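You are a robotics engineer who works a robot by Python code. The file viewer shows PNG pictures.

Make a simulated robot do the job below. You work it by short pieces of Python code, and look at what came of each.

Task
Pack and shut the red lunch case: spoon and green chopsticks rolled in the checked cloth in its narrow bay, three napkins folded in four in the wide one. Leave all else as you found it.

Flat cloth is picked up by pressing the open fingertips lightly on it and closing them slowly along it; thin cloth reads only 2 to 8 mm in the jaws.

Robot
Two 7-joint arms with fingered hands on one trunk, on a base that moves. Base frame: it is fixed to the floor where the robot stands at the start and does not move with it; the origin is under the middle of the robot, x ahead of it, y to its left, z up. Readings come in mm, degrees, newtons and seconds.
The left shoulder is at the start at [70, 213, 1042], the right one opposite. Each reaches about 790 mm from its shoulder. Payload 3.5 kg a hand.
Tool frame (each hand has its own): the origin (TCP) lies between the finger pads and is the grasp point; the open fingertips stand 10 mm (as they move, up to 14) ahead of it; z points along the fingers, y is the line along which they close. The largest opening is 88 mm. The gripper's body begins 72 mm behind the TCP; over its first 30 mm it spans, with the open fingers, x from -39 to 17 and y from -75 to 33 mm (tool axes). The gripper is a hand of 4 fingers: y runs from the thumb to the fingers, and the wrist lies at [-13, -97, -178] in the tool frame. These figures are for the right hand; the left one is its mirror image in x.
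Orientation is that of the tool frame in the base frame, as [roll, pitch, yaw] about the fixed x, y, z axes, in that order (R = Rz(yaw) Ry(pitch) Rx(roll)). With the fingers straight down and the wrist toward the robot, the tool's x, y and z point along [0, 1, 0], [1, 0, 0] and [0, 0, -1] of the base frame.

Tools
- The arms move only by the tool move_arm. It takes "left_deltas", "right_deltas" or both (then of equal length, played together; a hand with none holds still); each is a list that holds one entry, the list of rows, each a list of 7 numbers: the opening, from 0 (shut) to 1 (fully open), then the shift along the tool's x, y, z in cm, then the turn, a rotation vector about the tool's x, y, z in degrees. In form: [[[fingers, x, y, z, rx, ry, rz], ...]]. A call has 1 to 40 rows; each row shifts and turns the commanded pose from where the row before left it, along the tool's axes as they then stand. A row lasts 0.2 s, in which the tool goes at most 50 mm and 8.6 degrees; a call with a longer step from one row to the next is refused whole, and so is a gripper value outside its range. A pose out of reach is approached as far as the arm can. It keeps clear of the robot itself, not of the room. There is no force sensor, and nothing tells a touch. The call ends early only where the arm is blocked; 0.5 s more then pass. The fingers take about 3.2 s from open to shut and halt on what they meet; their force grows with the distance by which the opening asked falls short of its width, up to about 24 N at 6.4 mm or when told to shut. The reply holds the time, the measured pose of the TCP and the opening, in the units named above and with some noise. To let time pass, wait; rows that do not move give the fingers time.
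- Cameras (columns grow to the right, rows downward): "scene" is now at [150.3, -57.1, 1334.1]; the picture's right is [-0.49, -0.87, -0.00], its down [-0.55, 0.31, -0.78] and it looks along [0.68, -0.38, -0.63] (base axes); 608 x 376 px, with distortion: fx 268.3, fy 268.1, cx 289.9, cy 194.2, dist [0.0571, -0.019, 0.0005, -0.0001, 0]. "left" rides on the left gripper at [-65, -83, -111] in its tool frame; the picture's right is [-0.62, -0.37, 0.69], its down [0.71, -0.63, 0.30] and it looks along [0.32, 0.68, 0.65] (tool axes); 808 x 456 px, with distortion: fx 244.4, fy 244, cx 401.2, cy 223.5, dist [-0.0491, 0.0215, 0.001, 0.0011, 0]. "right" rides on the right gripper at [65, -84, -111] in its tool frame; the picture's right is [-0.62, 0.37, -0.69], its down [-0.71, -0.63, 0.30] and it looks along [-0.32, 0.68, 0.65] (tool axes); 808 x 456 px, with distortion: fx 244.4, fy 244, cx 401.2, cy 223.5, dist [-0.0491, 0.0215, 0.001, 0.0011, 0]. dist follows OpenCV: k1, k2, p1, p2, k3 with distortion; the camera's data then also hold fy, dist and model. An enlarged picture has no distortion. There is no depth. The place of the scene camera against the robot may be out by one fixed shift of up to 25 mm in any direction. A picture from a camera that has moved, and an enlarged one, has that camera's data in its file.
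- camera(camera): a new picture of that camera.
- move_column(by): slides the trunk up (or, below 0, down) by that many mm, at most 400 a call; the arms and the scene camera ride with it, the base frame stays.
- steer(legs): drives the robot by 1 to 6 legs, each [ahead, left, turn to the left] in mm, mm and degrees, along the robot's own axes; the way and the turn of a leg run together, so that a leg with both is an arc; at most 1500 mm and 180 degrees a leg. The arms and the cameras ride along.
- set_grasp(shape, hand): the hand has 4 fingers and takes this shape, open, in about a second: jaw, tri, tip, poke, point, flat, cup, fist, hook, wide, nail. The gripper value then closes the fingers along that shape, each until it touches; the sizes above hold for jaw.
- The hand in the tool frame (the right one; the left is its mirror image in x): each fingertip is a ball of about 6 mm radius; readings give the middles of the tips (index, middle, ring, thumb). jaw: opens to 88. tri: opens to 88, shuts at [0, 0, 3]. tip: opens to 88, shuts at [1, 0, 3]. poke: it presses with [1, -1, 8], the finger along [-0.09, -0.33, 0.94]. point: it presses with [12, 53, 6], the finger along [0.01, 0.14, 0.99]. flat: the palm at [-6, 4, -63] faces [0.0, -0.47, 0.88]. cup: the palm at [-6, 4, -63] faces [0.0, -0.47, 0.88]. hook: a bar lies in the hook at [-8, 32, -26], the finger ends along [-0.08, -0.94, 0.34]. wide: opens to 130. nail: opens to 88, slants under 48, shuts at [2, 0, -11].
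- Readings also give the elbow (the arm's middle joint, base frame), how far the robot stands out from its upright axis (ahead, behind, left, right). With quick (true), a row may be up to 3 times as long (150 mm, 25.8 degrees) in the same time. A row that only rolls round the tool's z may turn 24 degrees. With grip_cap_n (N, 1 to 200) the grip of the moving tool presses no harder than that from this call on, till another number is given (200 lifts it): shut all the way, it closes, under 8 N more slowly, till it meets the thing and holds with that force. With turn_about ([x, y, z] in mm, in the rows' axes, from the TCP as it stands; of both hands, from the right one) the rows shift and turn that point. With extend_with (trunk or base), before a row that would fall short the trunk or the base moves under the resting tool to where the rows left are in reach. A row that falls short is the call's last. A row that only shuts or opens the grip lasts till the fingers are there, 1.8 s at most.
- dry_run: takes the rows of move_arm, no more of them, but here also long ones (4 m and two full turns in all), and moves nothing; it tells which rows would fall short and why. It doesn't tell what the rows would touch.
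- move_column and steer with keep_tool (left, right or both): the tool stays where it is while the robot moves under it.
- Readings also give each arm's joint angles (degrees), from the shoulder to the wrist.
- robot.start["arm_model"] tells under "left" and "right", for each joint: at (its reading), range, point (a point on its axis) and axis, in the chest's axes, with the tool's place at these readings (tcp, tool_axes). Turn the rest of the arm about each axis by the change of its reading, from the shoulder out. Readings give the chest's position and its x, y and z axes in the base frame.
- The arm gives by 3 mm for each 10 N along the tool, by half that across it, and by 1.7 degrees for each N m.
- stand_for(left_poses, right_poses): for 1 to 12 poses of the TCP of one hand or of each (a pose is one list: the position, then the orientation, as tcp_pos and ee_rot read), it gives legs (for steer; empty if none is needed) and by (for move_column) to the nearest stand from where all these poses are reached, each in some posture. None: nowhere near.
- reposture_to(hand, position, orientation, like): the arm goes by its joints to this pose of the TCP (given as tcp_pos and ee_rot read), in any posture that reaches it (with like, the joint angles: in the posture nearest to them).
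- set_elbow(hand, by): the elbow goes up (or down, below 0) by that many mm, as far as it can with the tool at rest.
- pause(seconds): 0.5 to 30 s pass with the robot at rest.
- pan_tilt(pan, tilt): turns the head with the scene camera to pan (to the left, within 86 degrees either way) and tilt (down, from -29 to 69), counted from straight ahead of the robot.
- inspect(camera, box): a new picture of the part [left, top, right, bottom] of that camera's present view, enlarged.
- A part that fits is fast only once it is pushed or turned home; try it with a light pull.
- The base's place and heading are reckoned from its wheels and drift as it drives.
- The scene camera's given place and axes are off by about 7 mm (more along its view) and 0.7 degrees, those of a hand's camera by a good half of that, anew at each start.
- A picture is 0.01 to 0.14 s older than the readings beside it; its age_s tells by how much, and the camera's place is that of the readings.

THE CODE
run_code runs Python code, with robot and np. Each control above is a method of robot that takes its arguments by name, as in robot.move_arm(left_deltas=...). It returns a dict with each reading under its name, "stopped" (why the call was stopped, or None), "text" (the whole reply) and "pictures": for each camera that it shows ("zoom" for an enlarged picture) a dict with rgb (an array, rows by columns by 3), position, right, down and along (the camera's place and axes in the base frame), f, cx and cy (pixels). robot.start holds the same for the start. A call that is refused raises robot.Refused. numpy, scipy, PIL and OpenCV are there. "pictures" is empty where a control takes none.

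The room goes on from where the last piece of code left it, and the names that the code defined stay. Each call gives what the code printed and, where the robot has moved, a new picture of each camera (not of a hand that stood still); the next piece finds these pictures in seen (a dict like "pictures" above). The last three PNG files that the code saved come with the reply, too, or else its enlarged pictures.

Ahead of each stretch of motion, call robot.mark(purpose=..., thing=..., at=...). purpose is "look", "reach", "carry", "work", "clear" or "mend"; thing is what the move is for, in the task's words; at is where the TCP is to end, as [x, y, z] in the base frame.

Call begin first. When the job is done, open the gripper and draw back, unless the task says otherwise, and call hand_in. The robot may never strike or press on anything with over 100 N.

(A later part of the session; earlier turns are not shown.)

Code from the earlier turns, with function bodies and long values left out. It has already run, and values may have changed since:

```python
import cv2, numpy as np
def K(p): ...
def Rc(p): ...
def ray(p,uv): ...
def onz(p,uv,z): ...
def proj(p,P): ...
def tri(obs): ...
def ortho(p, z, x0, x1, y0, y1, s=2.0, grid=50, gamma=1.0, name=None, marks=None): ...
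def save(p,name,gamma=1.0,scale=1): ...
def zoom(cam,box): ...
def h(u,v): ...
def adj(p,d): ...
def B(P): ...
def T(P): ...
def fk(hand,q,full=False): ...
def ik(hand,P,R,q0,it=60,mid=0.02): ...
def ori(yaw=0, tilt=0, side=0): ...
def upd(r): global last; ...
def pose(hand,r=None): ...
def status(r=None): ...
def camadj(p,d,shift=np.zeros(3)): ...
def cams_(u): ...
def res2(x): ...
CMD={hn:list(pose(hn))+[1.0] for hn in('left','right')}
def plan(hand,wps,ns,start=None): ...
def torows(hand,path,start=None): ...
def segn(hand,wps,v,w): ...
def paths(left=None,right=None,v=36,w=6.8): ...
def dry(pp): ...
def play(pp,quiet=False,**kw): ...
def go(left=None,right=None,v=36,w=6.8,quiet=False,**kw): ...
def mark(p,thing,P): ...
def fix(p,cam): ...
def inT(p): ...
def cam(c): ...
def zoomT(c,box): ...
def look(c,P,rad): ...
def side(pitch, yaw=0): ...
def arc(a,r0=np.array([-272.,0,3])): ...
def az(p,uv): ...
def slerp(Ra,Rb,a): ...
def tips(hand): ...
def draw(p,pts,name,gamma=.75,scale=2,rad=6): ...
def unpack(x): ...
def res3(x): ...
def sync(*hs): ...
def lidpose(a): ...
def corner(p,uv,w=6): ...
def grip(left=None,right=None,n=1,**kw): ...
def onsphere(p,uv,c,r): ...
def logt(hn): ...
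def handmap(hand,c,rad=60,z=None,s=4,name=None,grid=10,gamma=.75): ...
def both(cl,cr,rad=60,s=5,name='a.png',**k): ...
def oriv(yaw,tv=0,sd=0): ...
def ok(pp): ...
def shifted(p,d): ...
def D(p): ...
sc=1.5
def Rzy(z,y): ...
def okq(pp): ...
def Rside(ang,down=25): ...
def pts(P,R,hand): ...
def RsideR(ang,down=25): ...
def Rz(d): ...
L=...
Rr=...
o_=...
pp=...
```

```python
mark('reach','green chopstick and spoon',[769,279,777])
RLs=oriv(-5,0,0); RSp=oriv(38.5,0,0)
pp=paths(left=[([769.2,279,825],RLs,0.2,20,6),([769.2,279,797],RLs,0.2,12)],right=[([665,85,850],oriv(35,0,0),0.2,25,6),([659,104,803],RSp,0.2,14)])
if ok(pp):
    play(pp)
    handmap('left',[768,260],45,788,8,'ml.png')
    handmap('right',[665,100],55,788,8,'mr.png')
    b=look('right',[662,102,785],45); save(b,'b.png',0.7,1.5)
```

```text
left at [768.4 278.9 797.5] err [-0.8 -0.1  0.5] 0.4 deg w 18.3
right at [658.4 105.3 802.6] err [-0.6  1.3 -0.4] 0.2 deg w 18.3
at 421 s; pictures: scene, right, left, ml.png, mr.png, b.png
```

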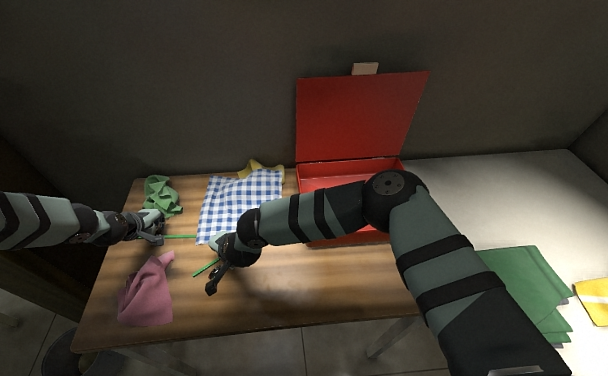

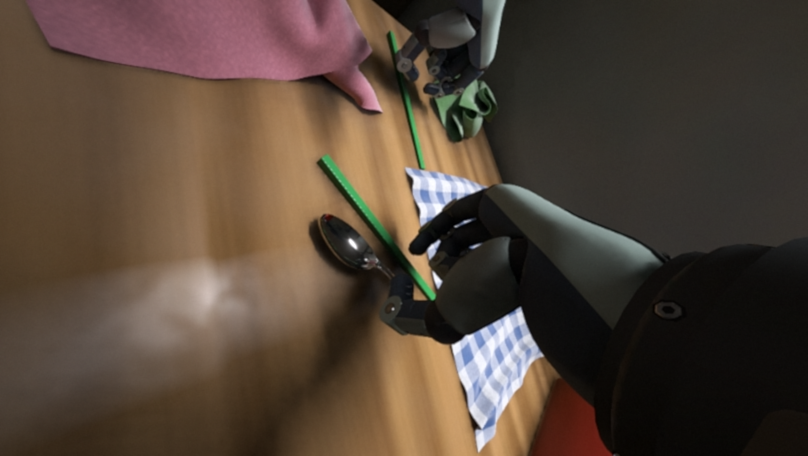

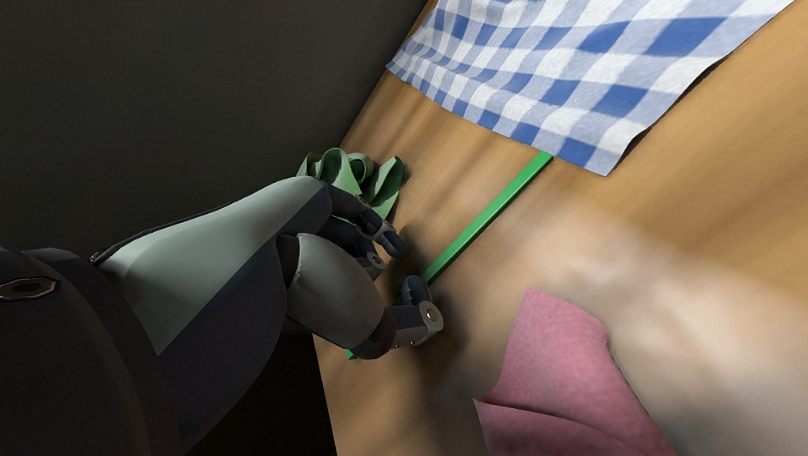

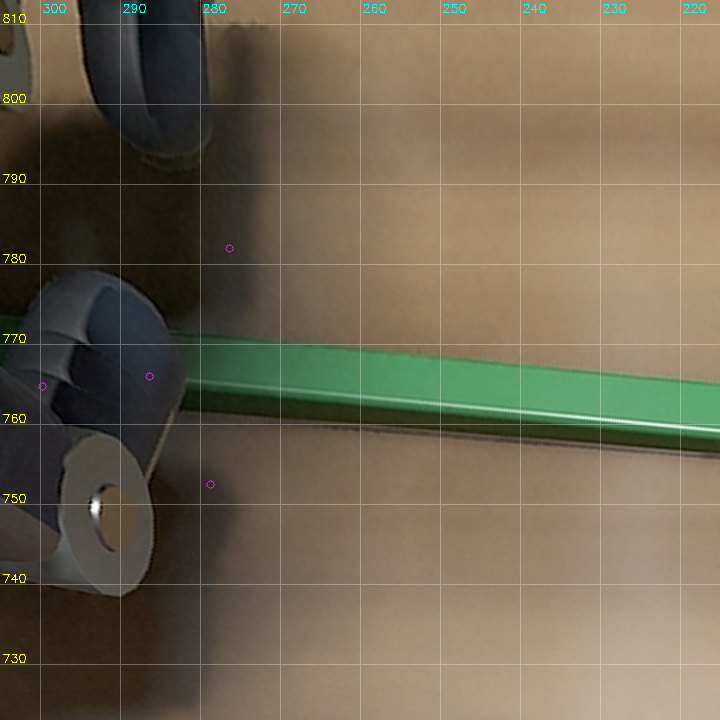

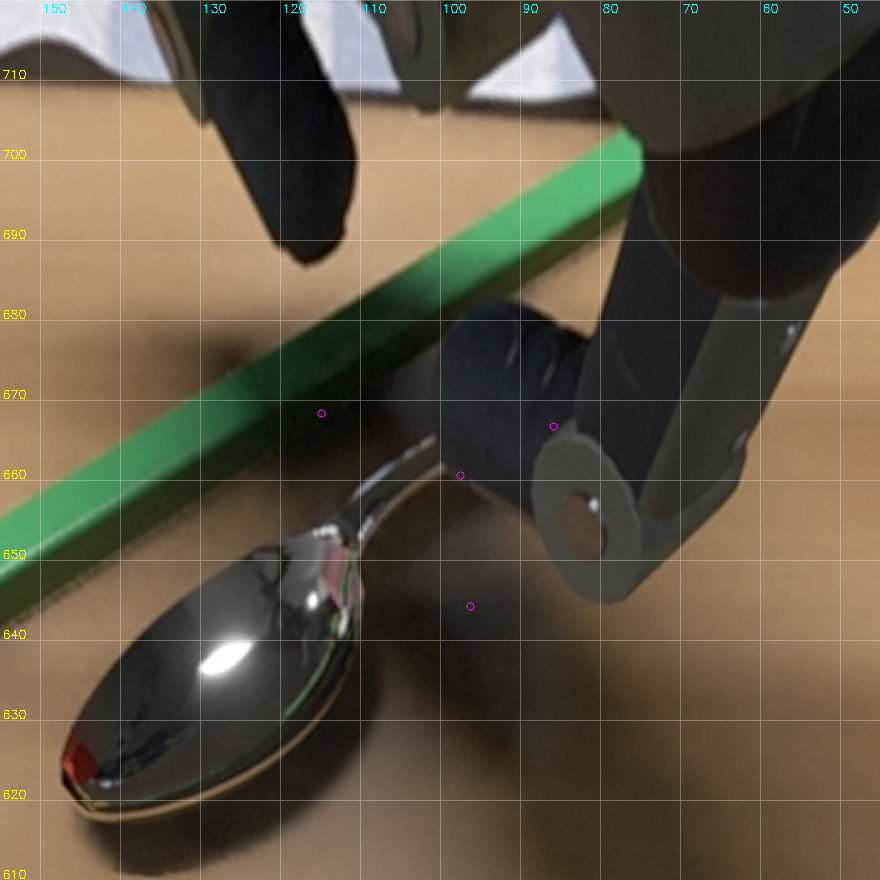

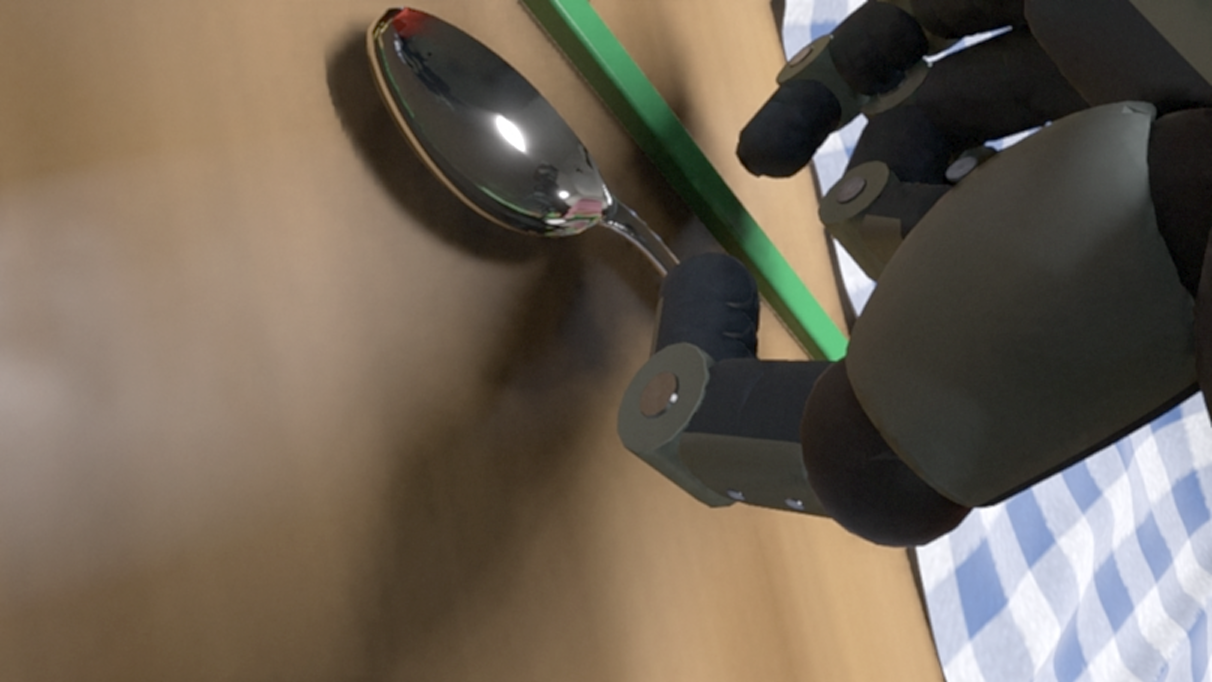

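```python
PL=np.array([770.3,279,776.5]); PR=np.array([663,103,778.3])
go(left=[(PL+[0,0,6],RLs,0.19,8),(PL,RLs,0.19,3)],right=[(PR+[0,0,6],RSp,0.17,8),(PR,RSp,0.17,3)])
grip(left=0,right=0,grip_cap_n=6)
mark('carry','green chopstick and spoon',[805,68,782])
go(left=[(PL+[0,0,32],RLs,0,8)],right=[(PR+[0,0,32],RSp,0,8)])
save(cam('left'),'l.png',0.7,1.5); save(cam('right'),'r.png',0.7,1.5)
```

```text
left at [770.  278.7 777.4] err [-0.3 -0.3  0.9] 0.2 deg w 17.2
right at [661.9 104.  778.4] err [-1.1  1.   0.1] 0.2 deg w 16.0
left at [769.1 278.5 776.8] err [-1.2 -0.5  0.3] 0.4 deg w 4.3
right at [662.  103.9 778. ] err [-1.   0.9 -0.3] 0.2 deg w 0.8
left at [769.2 278.7 808.2] err [-1.1 -0.3 -0.3] 0.4 deg w 3.5
right at [662.  103.5 810.2] err [-1.   0.5 -0.1] 0.2 deg w 0.0
at 426 s; pictures: scene, right, left, l.png, r.png
```

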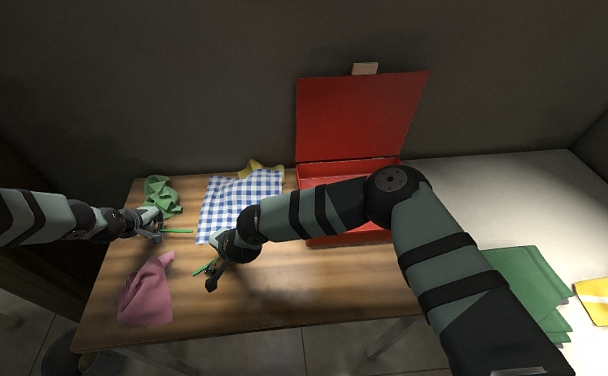

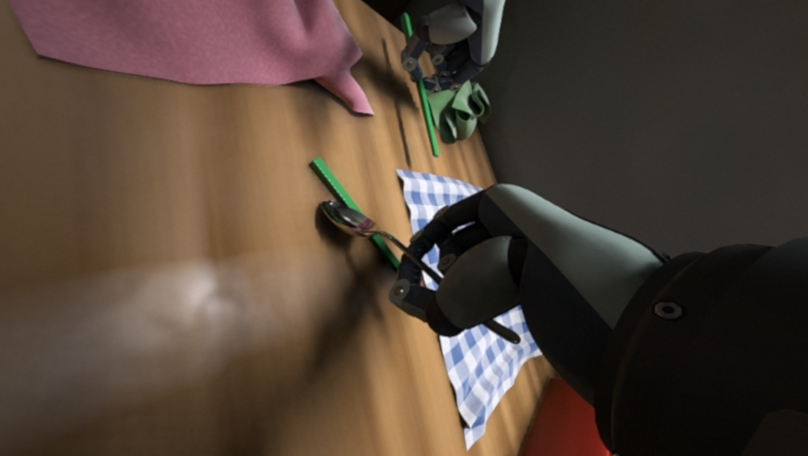

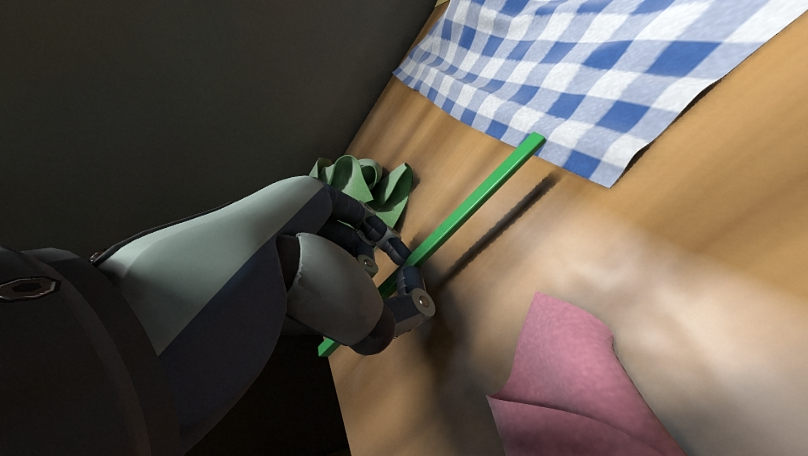

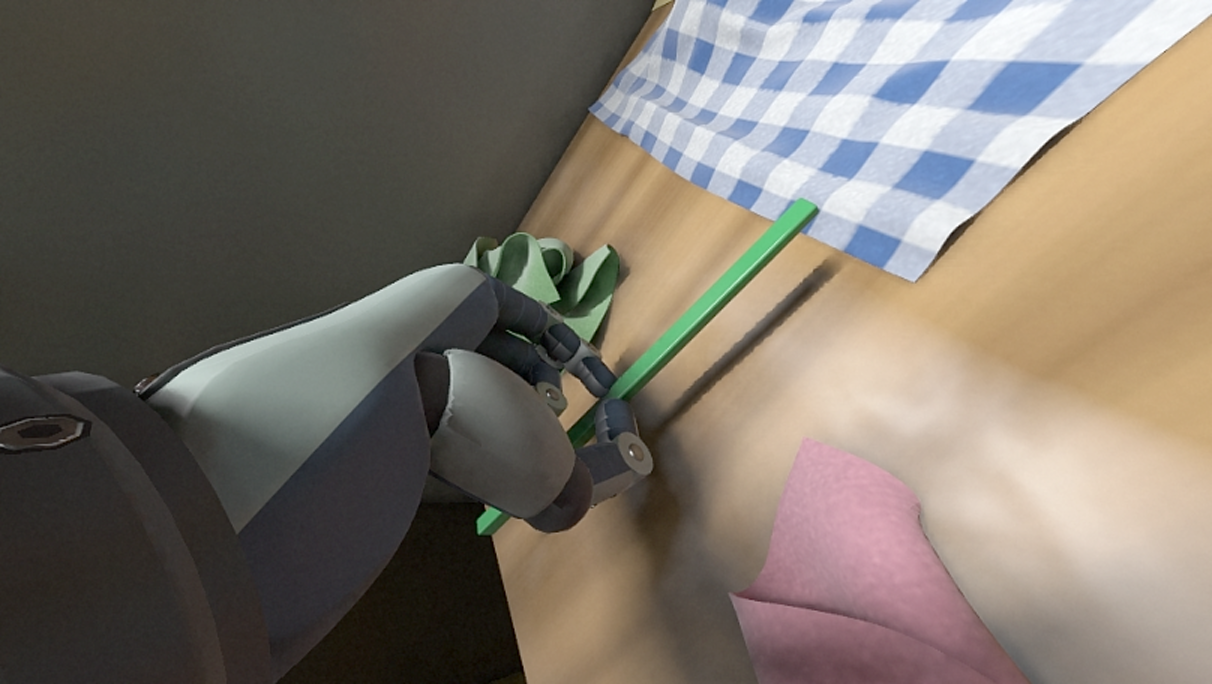

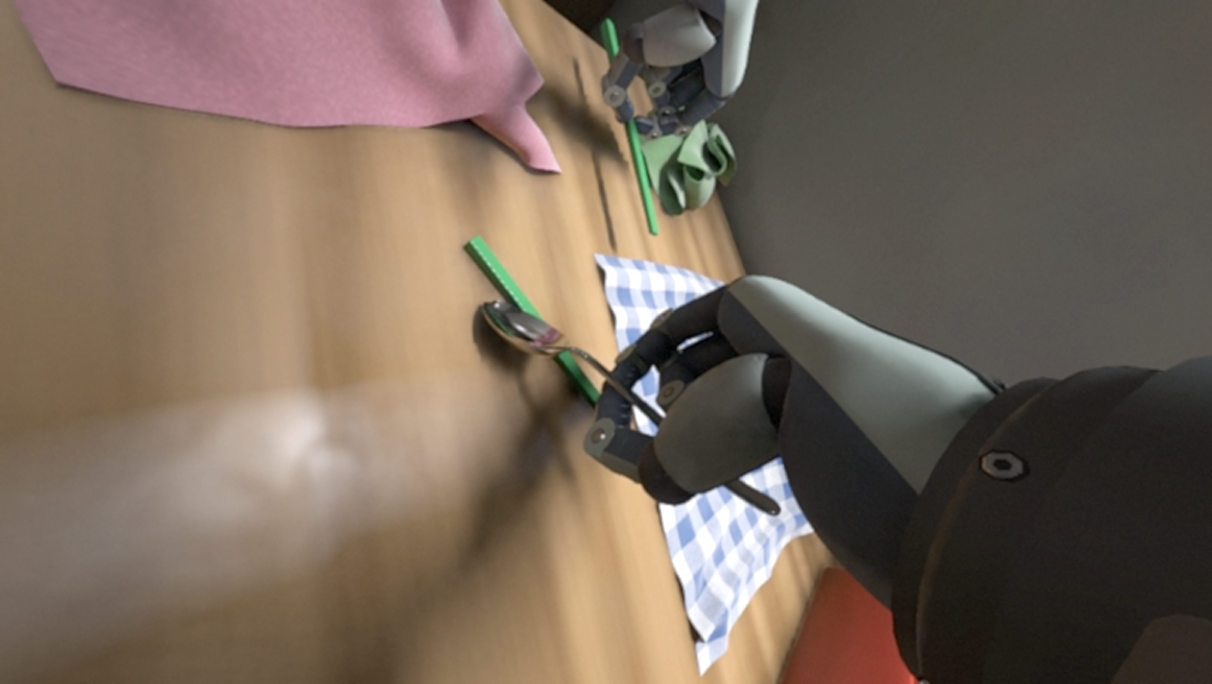

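```python
b=look('right',[655,110,805],60); save(b,'b.png',0.6,1.5)
c=look('left',[665,100,805],80); save(c,'c.png',0.6,1.5)
```

```text
at 426 s; pictures: b.png, c.png
```

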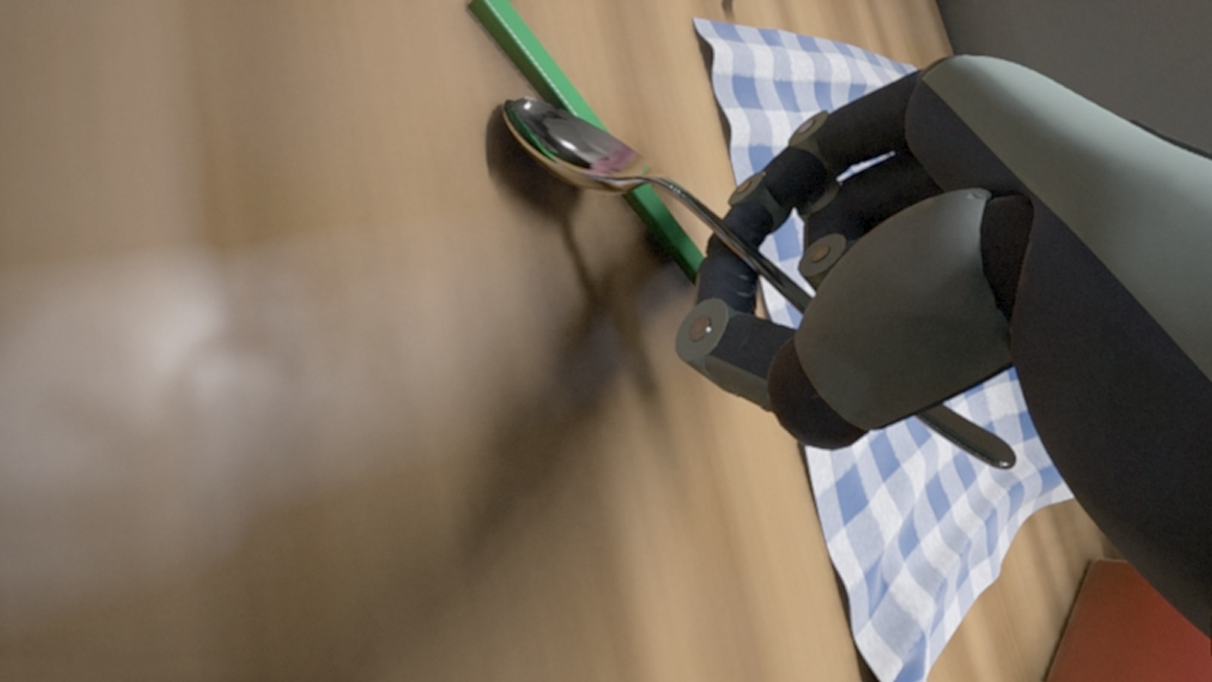

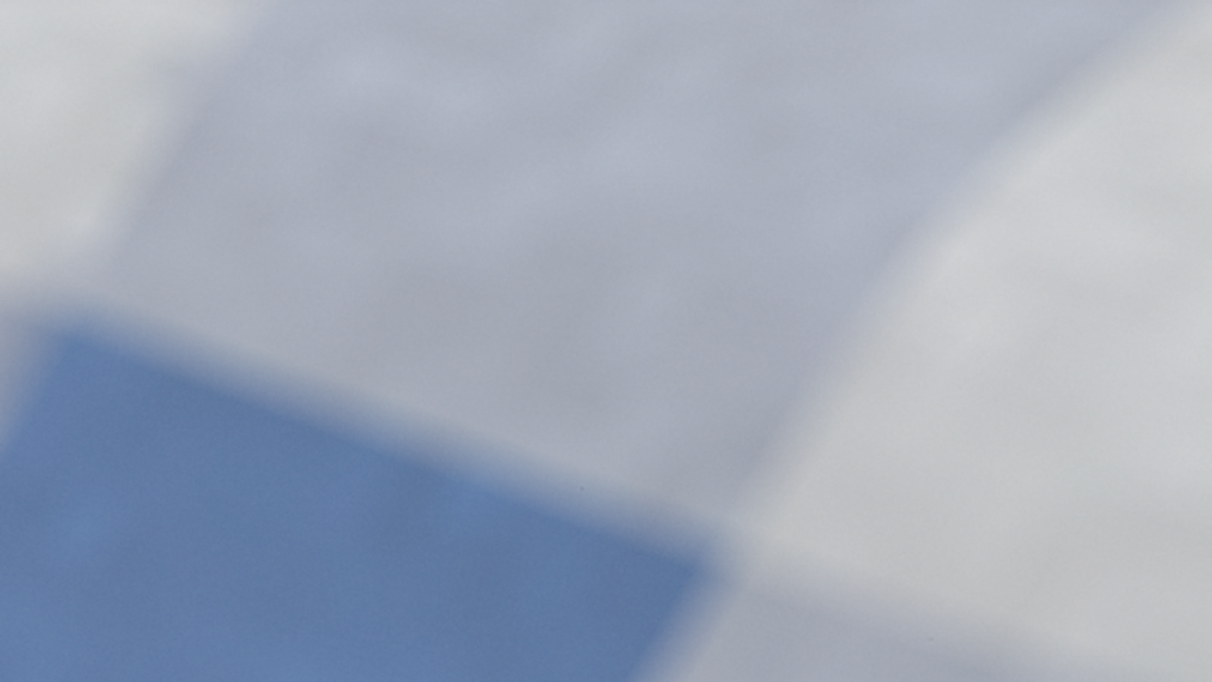

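```python
mark('mend','spoon',[650,98,780])
yv=RSp[:,1]; xv=RSp[:,0]
P5=PR-yv*10+[0,0,-1]
go(right=[(P5+[0,0,8],RSp,0,8),(P5,RSp,0,4),(None,None,0.2,5,3)])
b1=look('right',P5+xv*25+[0,0,10],40); save(b1,'b1.png',0.6,1.5)
go(right=[(P5+xv*14+[0,0,16],RSp,0.2,10)])
b2=look('right',P5+xv*25+[0,0,10],40); save(b2,'b2.png',0.6,1.5)
```

```text
right at [654.3  97.9 777.1] err [-0.9  1.2 -0.2] 0.2 deg w 16.4
right at [645.7 107.9 793. ] err [-0.7  0.2 -0.3] 0.2 deg w 16.8
at 429 s; pictures: scene, right, b1.png, b2.png
```

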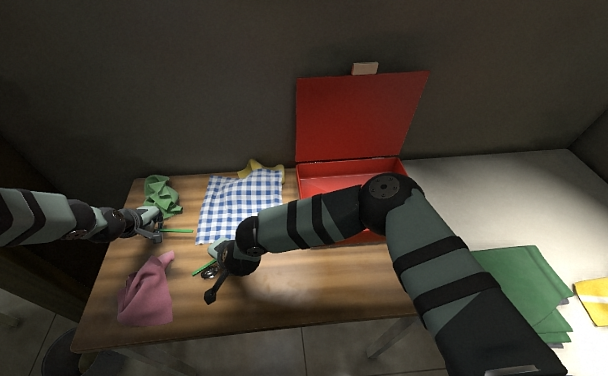

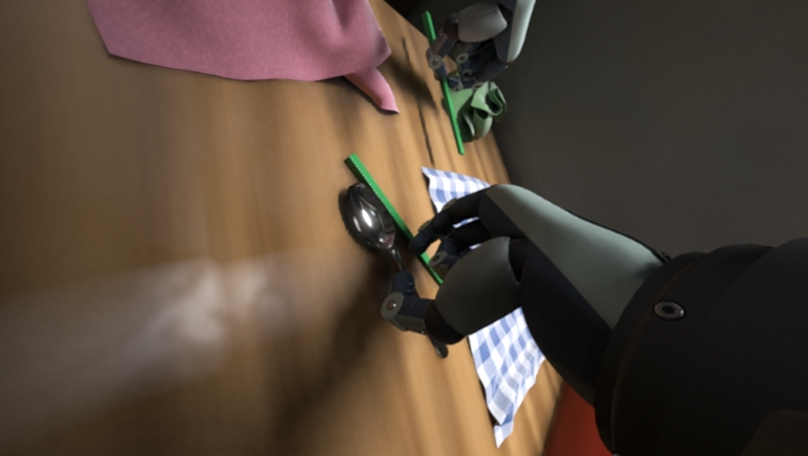

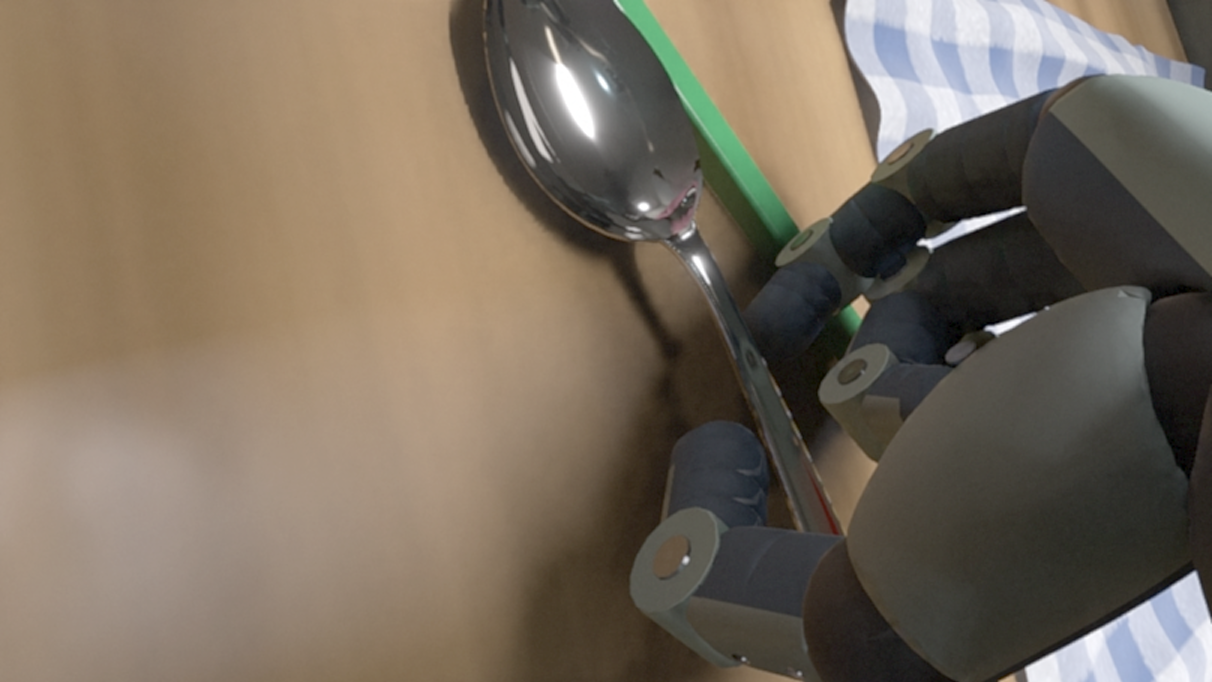

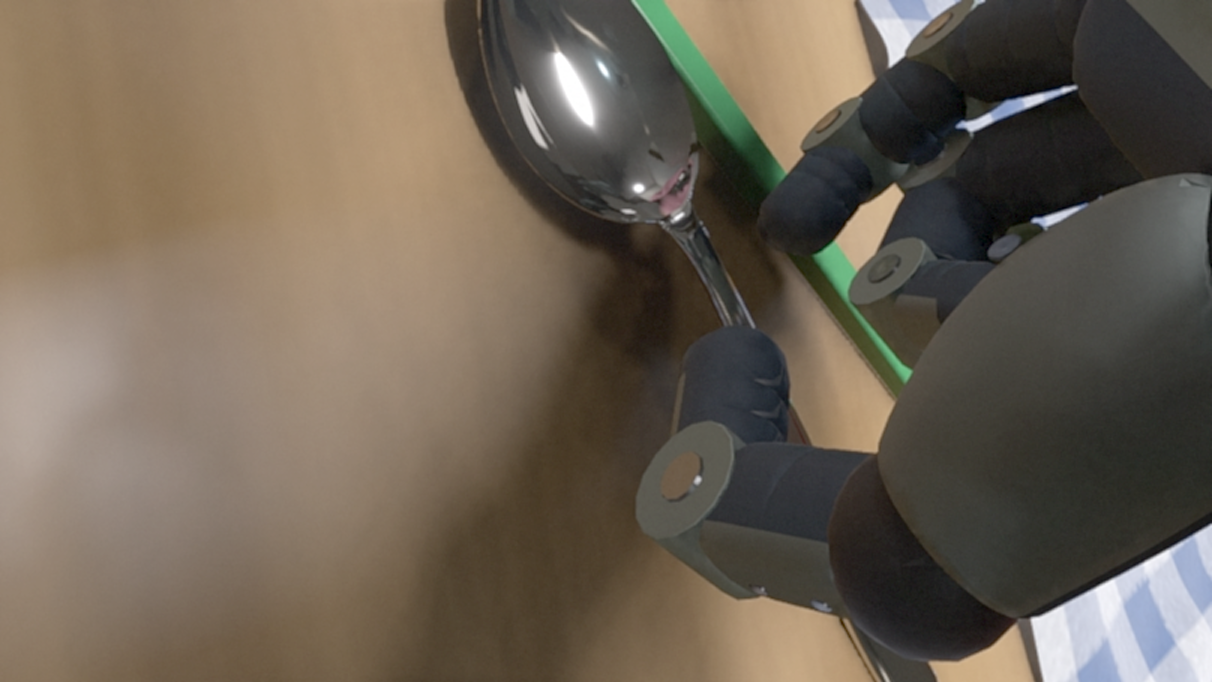

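```python
J=tri([(b1,(680/sc,236/sc)),(b2,(678/sc,216/sc))]); print(J)
print(tri([(b1,(643/sc,207/sc)),(b2,(639/sc,188/sc))]))
for z in (786,789,792): print(z,onz(b2,(678/sc,216/sc),z),onz(b1,(680/sc,236/sc),z),'|',onz(b2,(735/sc,318/sc),z),onz(b1,(748/sc,355/sc),z),onz(b1,(818/sc,525/sc),z))
b3=look('right',[640,125,785],45); save(b3,'b3.png',0.6,1.5)
c=look('scene',[645,120,788],50); save(c,'c.png',0.7,2); print(tips('right'))
```

```text
(array([644. , 122.8, 790.9]), [0.1, 0.1])
(array([639. , 127.7, 789.9]), [0.0, 0.0])
786 [648.9 123.3 786. ] [649. 124. 786.] | [655.2 106.5 786. ] [656.8 104.1 786. ] [662.   76.3 786. ]
789 [646. 123. 789.] [645.8 123.3 789. ] | [652.1 106.5 789. ] [653.4 103.9 789. ] [658.5  76.9 789. ]
792 [643.  122.6 792. ] [642.6 122.5 792. ] | [649.  106.5 792. ] [650.  103.8 792. ] [654.9  77.6 792. ]
[[655.4 117.8 803.5]
 [648.  101.  833.5]
 [653.9  88.2 838.9]
 [632.7 101.2 805.3]]
at 429 s; pictures: b3.png, c.png
```

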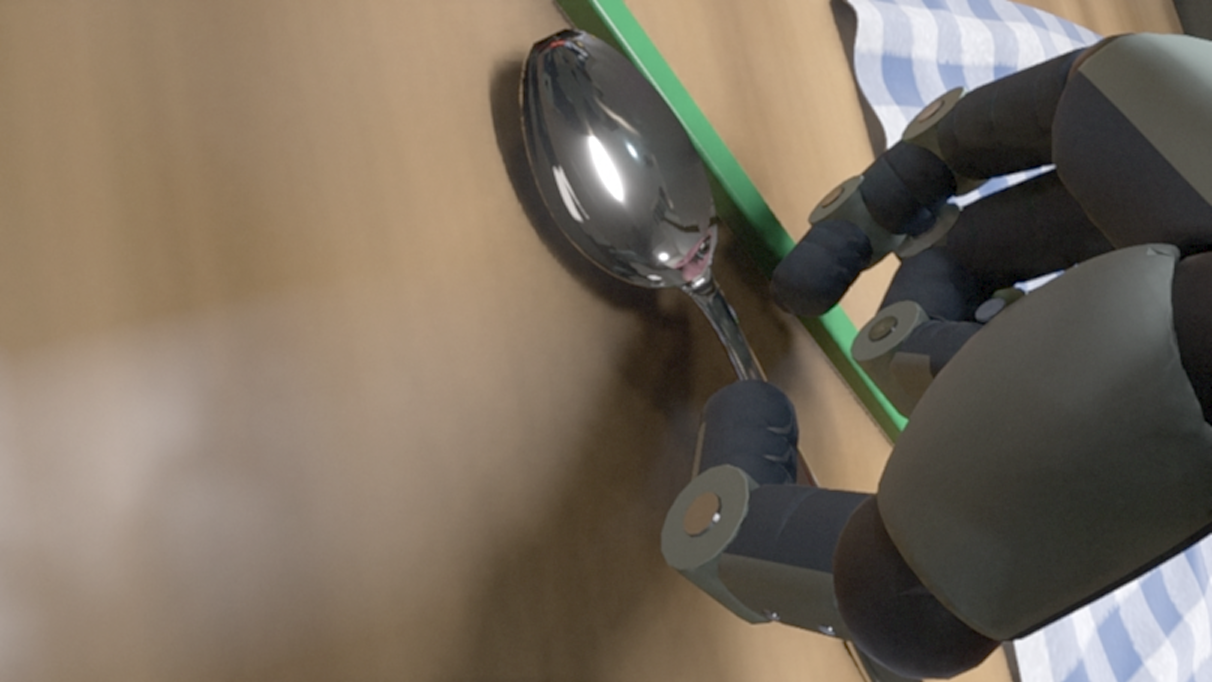

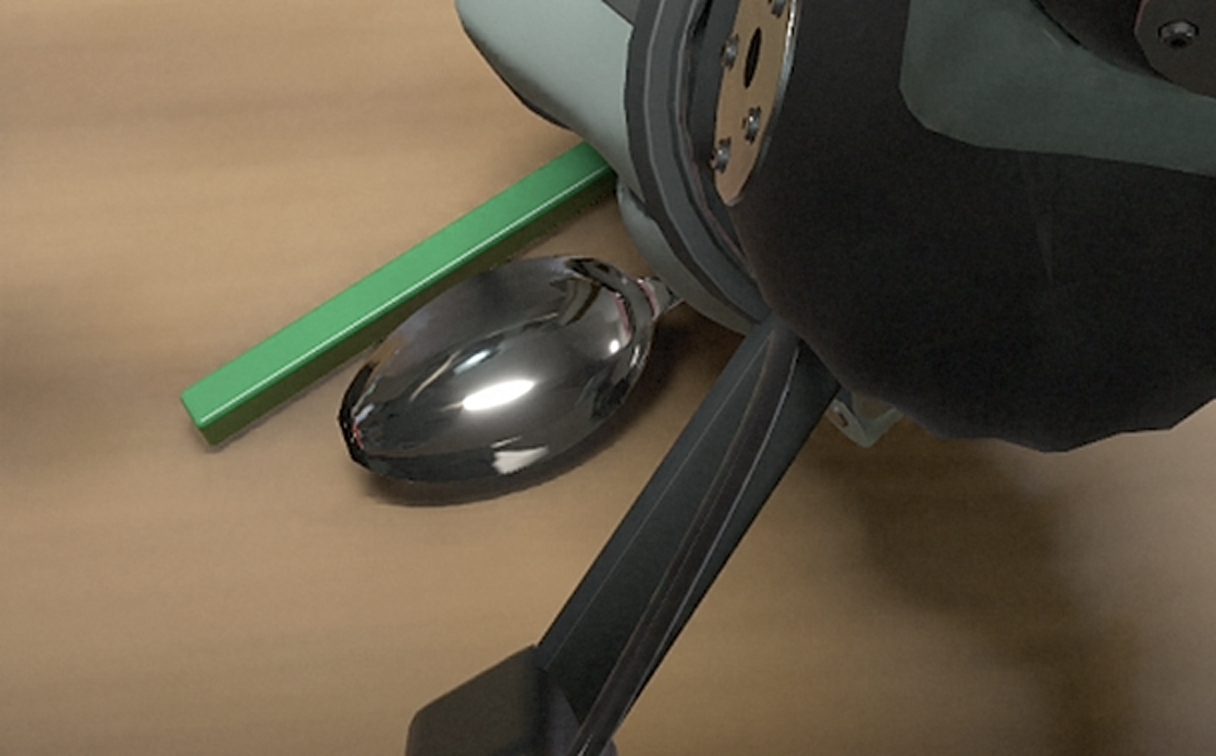

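```python
RSp=oriv(15,0,0); xv=RSp[:,0]; yv=RSp[:,1]
PR=np.array([645.7,116.8,780.5])-2.3*xv+0.3*yv+[0.8,-0.6,0]
go(right=[(PR+[0,0,10],RSp,0.16,8),(PR,RSp,0.16,4)])
grip(right=0,grip_cap_n=5)
b1=look('right',PR+[0,0,10],30); save(b1,'b1.png',0.6,1.5)
mark('carry','spoon',[813,95,785])
go(right=[(PR+[0,0,22],RSp,0,6)])
b2=look('right',PR+[0,0,25],55); save(b2,'b2.png',0.6,1.5)
```

```text
right at [647.  114.9 780. ] err [-0.4  0.8 -0.5] 0.1 deg w 14.0
right at [646.9 114.8 780. ] err [-0.5  0.8 -0.5] 0.1 deg w 0.8
right at [646.3 115.2 802.2] err [-1.1  1.1 -0.3] 0.2 deg w 0.0
at 434 s; pictures: scene, right, b1.png, b2.png
```

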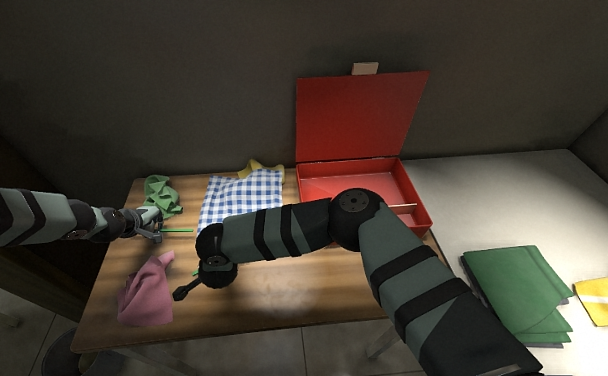

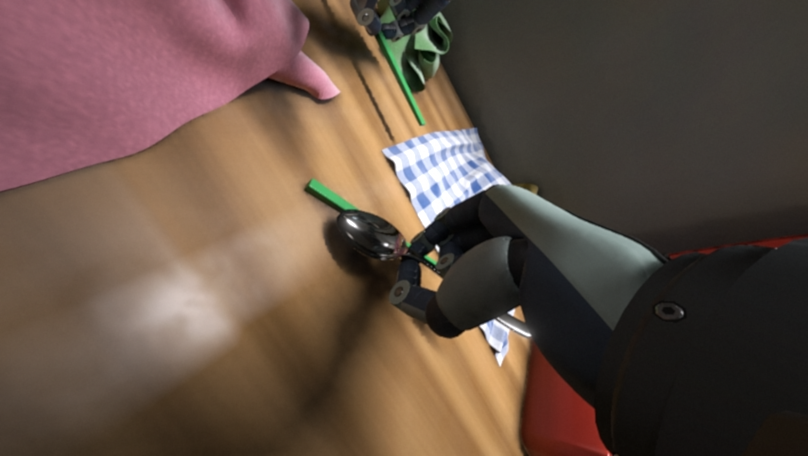

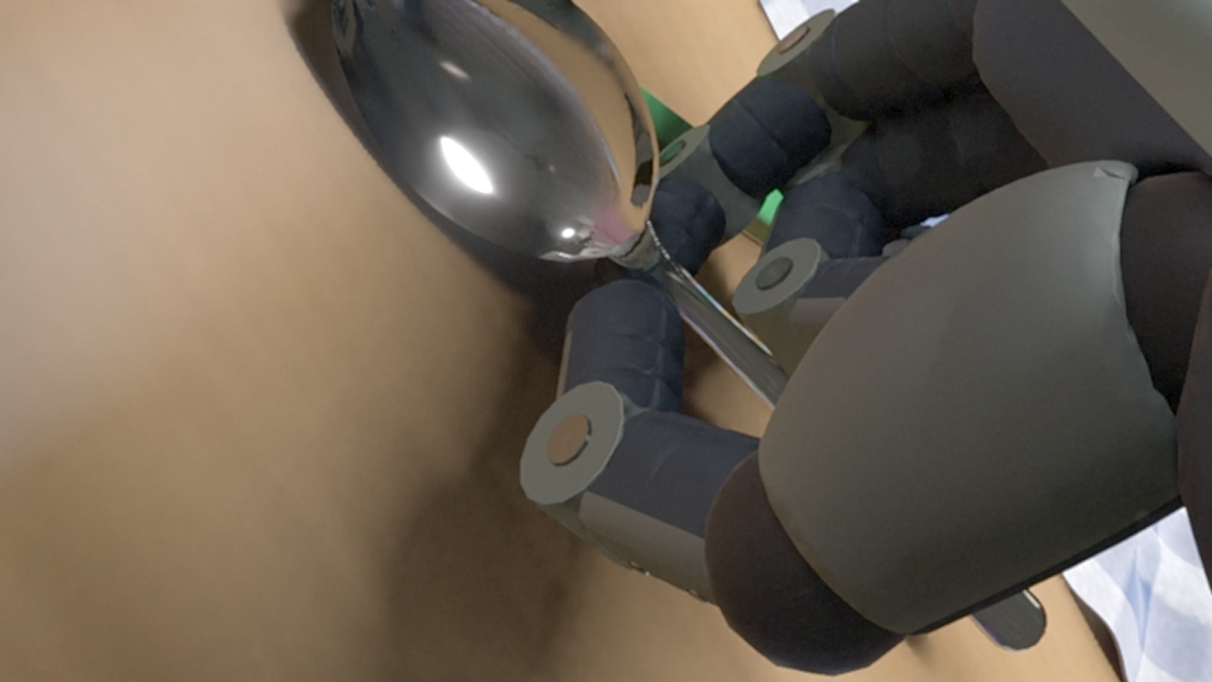

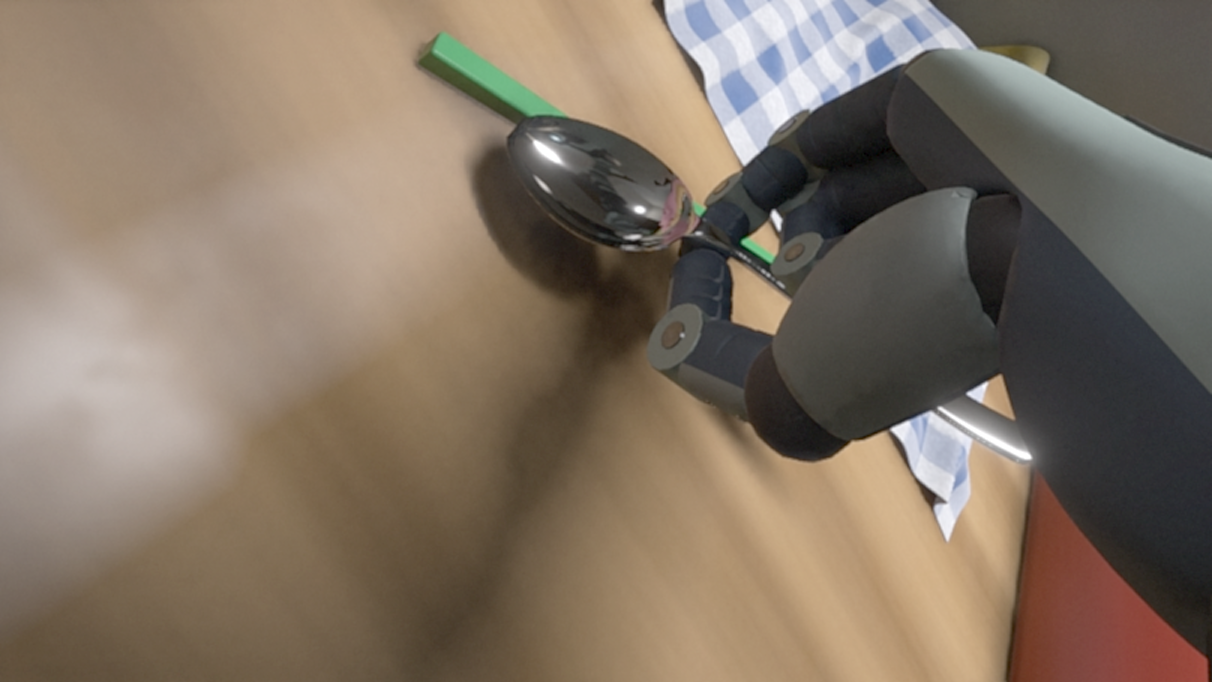

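```python
tp=tips('right'); print(tp)
mid=(tp[0]+tp[3])/2
Jn=onsphere(b2,(692/sc,228/sc),mid,9); print('J',Jn)
for J_ in Jn:
    print('tip',onsphere(b2,(514/sc,132/sc),J_,46),'end',onsphere(b2,(1030/sc,457/sc),J_,92))
print(onz(b2,(480/sc,160/sc),776.5))
```

```text
[[648.1 118.7 813.7]
 [646.6 107.9 850.1]
 [648.   94.  857. ]
 [639.7 115.1 813.9]]
J [array([643.2, 125.3, 816.8]), array([649.6, 123.1, 810.7])]
tip [array([615.7, 162.2, 818. ]), array([636.2, 162.8, 791.1])] end [array([587.6, 116.5, 889.7]), array([663.4,  42.1, 850.6])]
tip [array([627.3, 162.5, 802.8]), array([635.3, 162.8, 792.3])] end [array([597.3, 107. , 884.7]), array([664.3,  41.3, 850.1])]
[634.4 161.4 776.5]
at 434 s; pictures: none, as the robot has not moved
```

```python
RSp2=oriv(8,0,22); print(RSp2[:,0])
mark('carry','green chopstick and spoon',[805,68,781])
go(right=[([646,113,822],oriv(15,0,22),0,5)])
RLb=oriv(-1.6,0,0)
pp=paths(right=[([650,20,845],RSp2,0,18),([650,-100,860],RSp2,0,18),(None,None,0,18,1)],
         left=[([780,240,822],RLs,0,18),([803,120,822],RLb,0,22),([805.5,68,800],RLb,0,16)])
if ok(pp):
    play(pp)
    save(cam('right'),'r.png',0.7,1.5)
    handmap('left',[795,20],110,795,4,'ml.png')
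    a=look('scene',[780,60,790],150); save(a,'a.png',0.8,2)
```

```text
[-0.1  0.9  0.4]
right at [645.2 113.7 822.3] err [-0.8  0.7  0.3] 0.3 deg w 0.0
left at [804.7  68.2 800.3] err [-0.8  0.2  0.3] 0.3 deg w 3.5
right at [649.9 -99.5 858.6] err [-0.1  0.5 -1.4] 0.4 deg w 0.0
at 440 s; pictures: scene, right, left, r.png, ml.png, a.png
```

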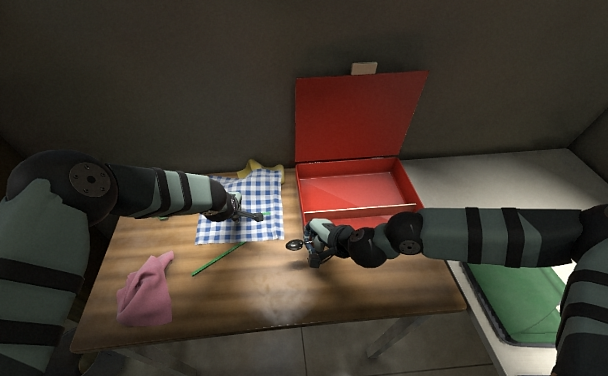

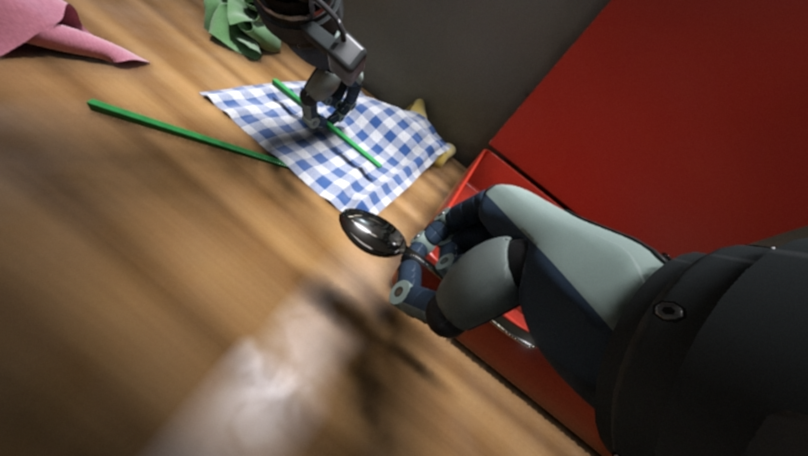

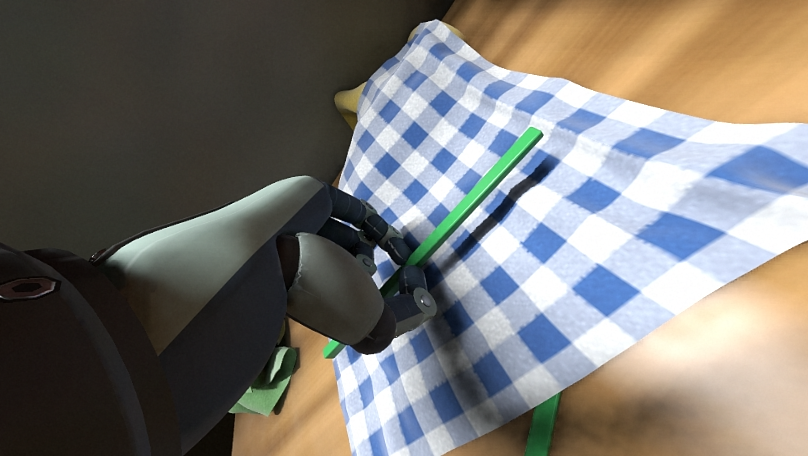

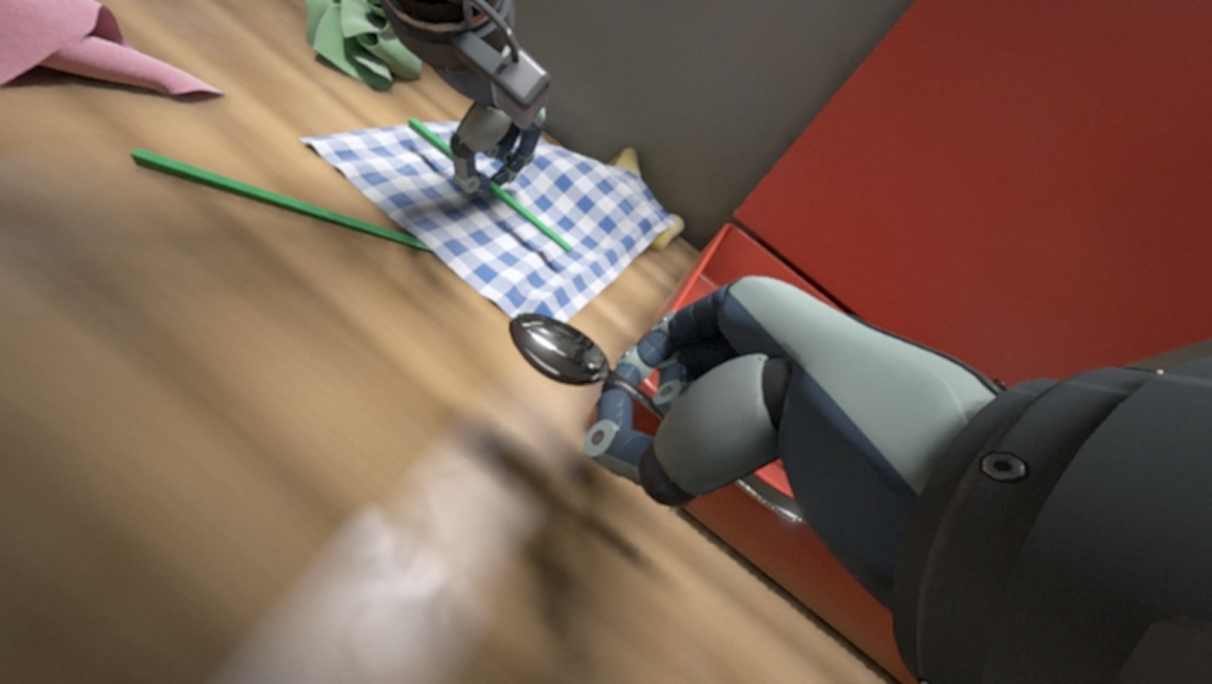

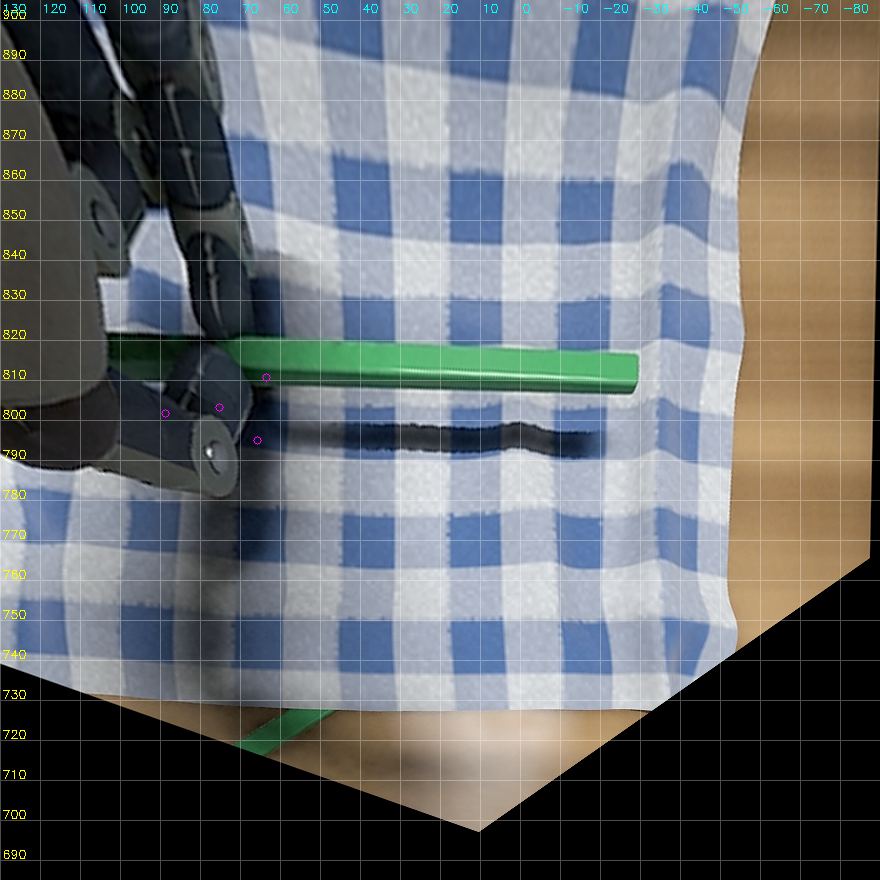

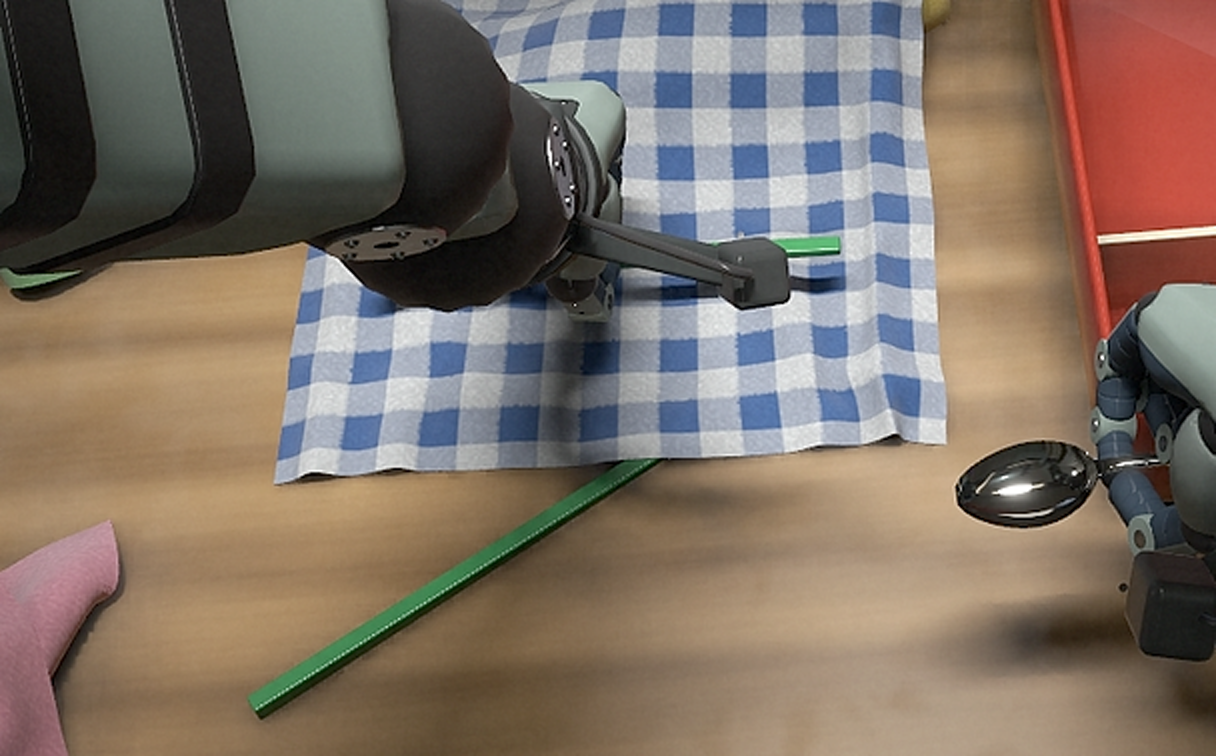

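```python
Pb=np.array([805.5,68,780.8]); RLb=oriv(-1,0,0)
go(left=[(Pb+[0,0,6],RLb,0,8),(Pb,RLb,0,3),(Pb+[0,0,1],RLb,0.17,3,3)])
mark('carry','spoon',[814,93,785])
RSp3=oriv(-1.5,0,22)
pp=paths(left=[(Pb+[0,0,22],RLb,0.17,8),([790,200,850],oriv(-10,0,0),0.2,30),([745,290,860],oriv(-15,0,0),0.3,30)],
         right=[(None,None,0,18,3),([740,-30,850],oriv(3,0,22),0,20),([814,93,815],RSp3,0,20)])
if ok(pp):
    play(pp)
    handmap('right',[805,125],75,784,6,'mr.png')
    b2=look('right',[814,95,820],60); save(b2,'b2.png',0.6,1.5)
    a=look('scene',[780,60,790],150); save(a,'a.png',0.8,2)
```

```text
left at [805.2  68.5 782.3] err [-0.3  0.5  0.5] 0.2 deg w 14.4
left at [744.8 290.1 860.5] err [-0.2  0.1  0.5] 0.3 deg w 25.4
right at [813.2  92.9 815.4] err [-0.8 -0.1  0.4] 0.2 deg w 0.0
at 446 s; pictures: scene, right, left, mr.png, b2.png, a.png
```

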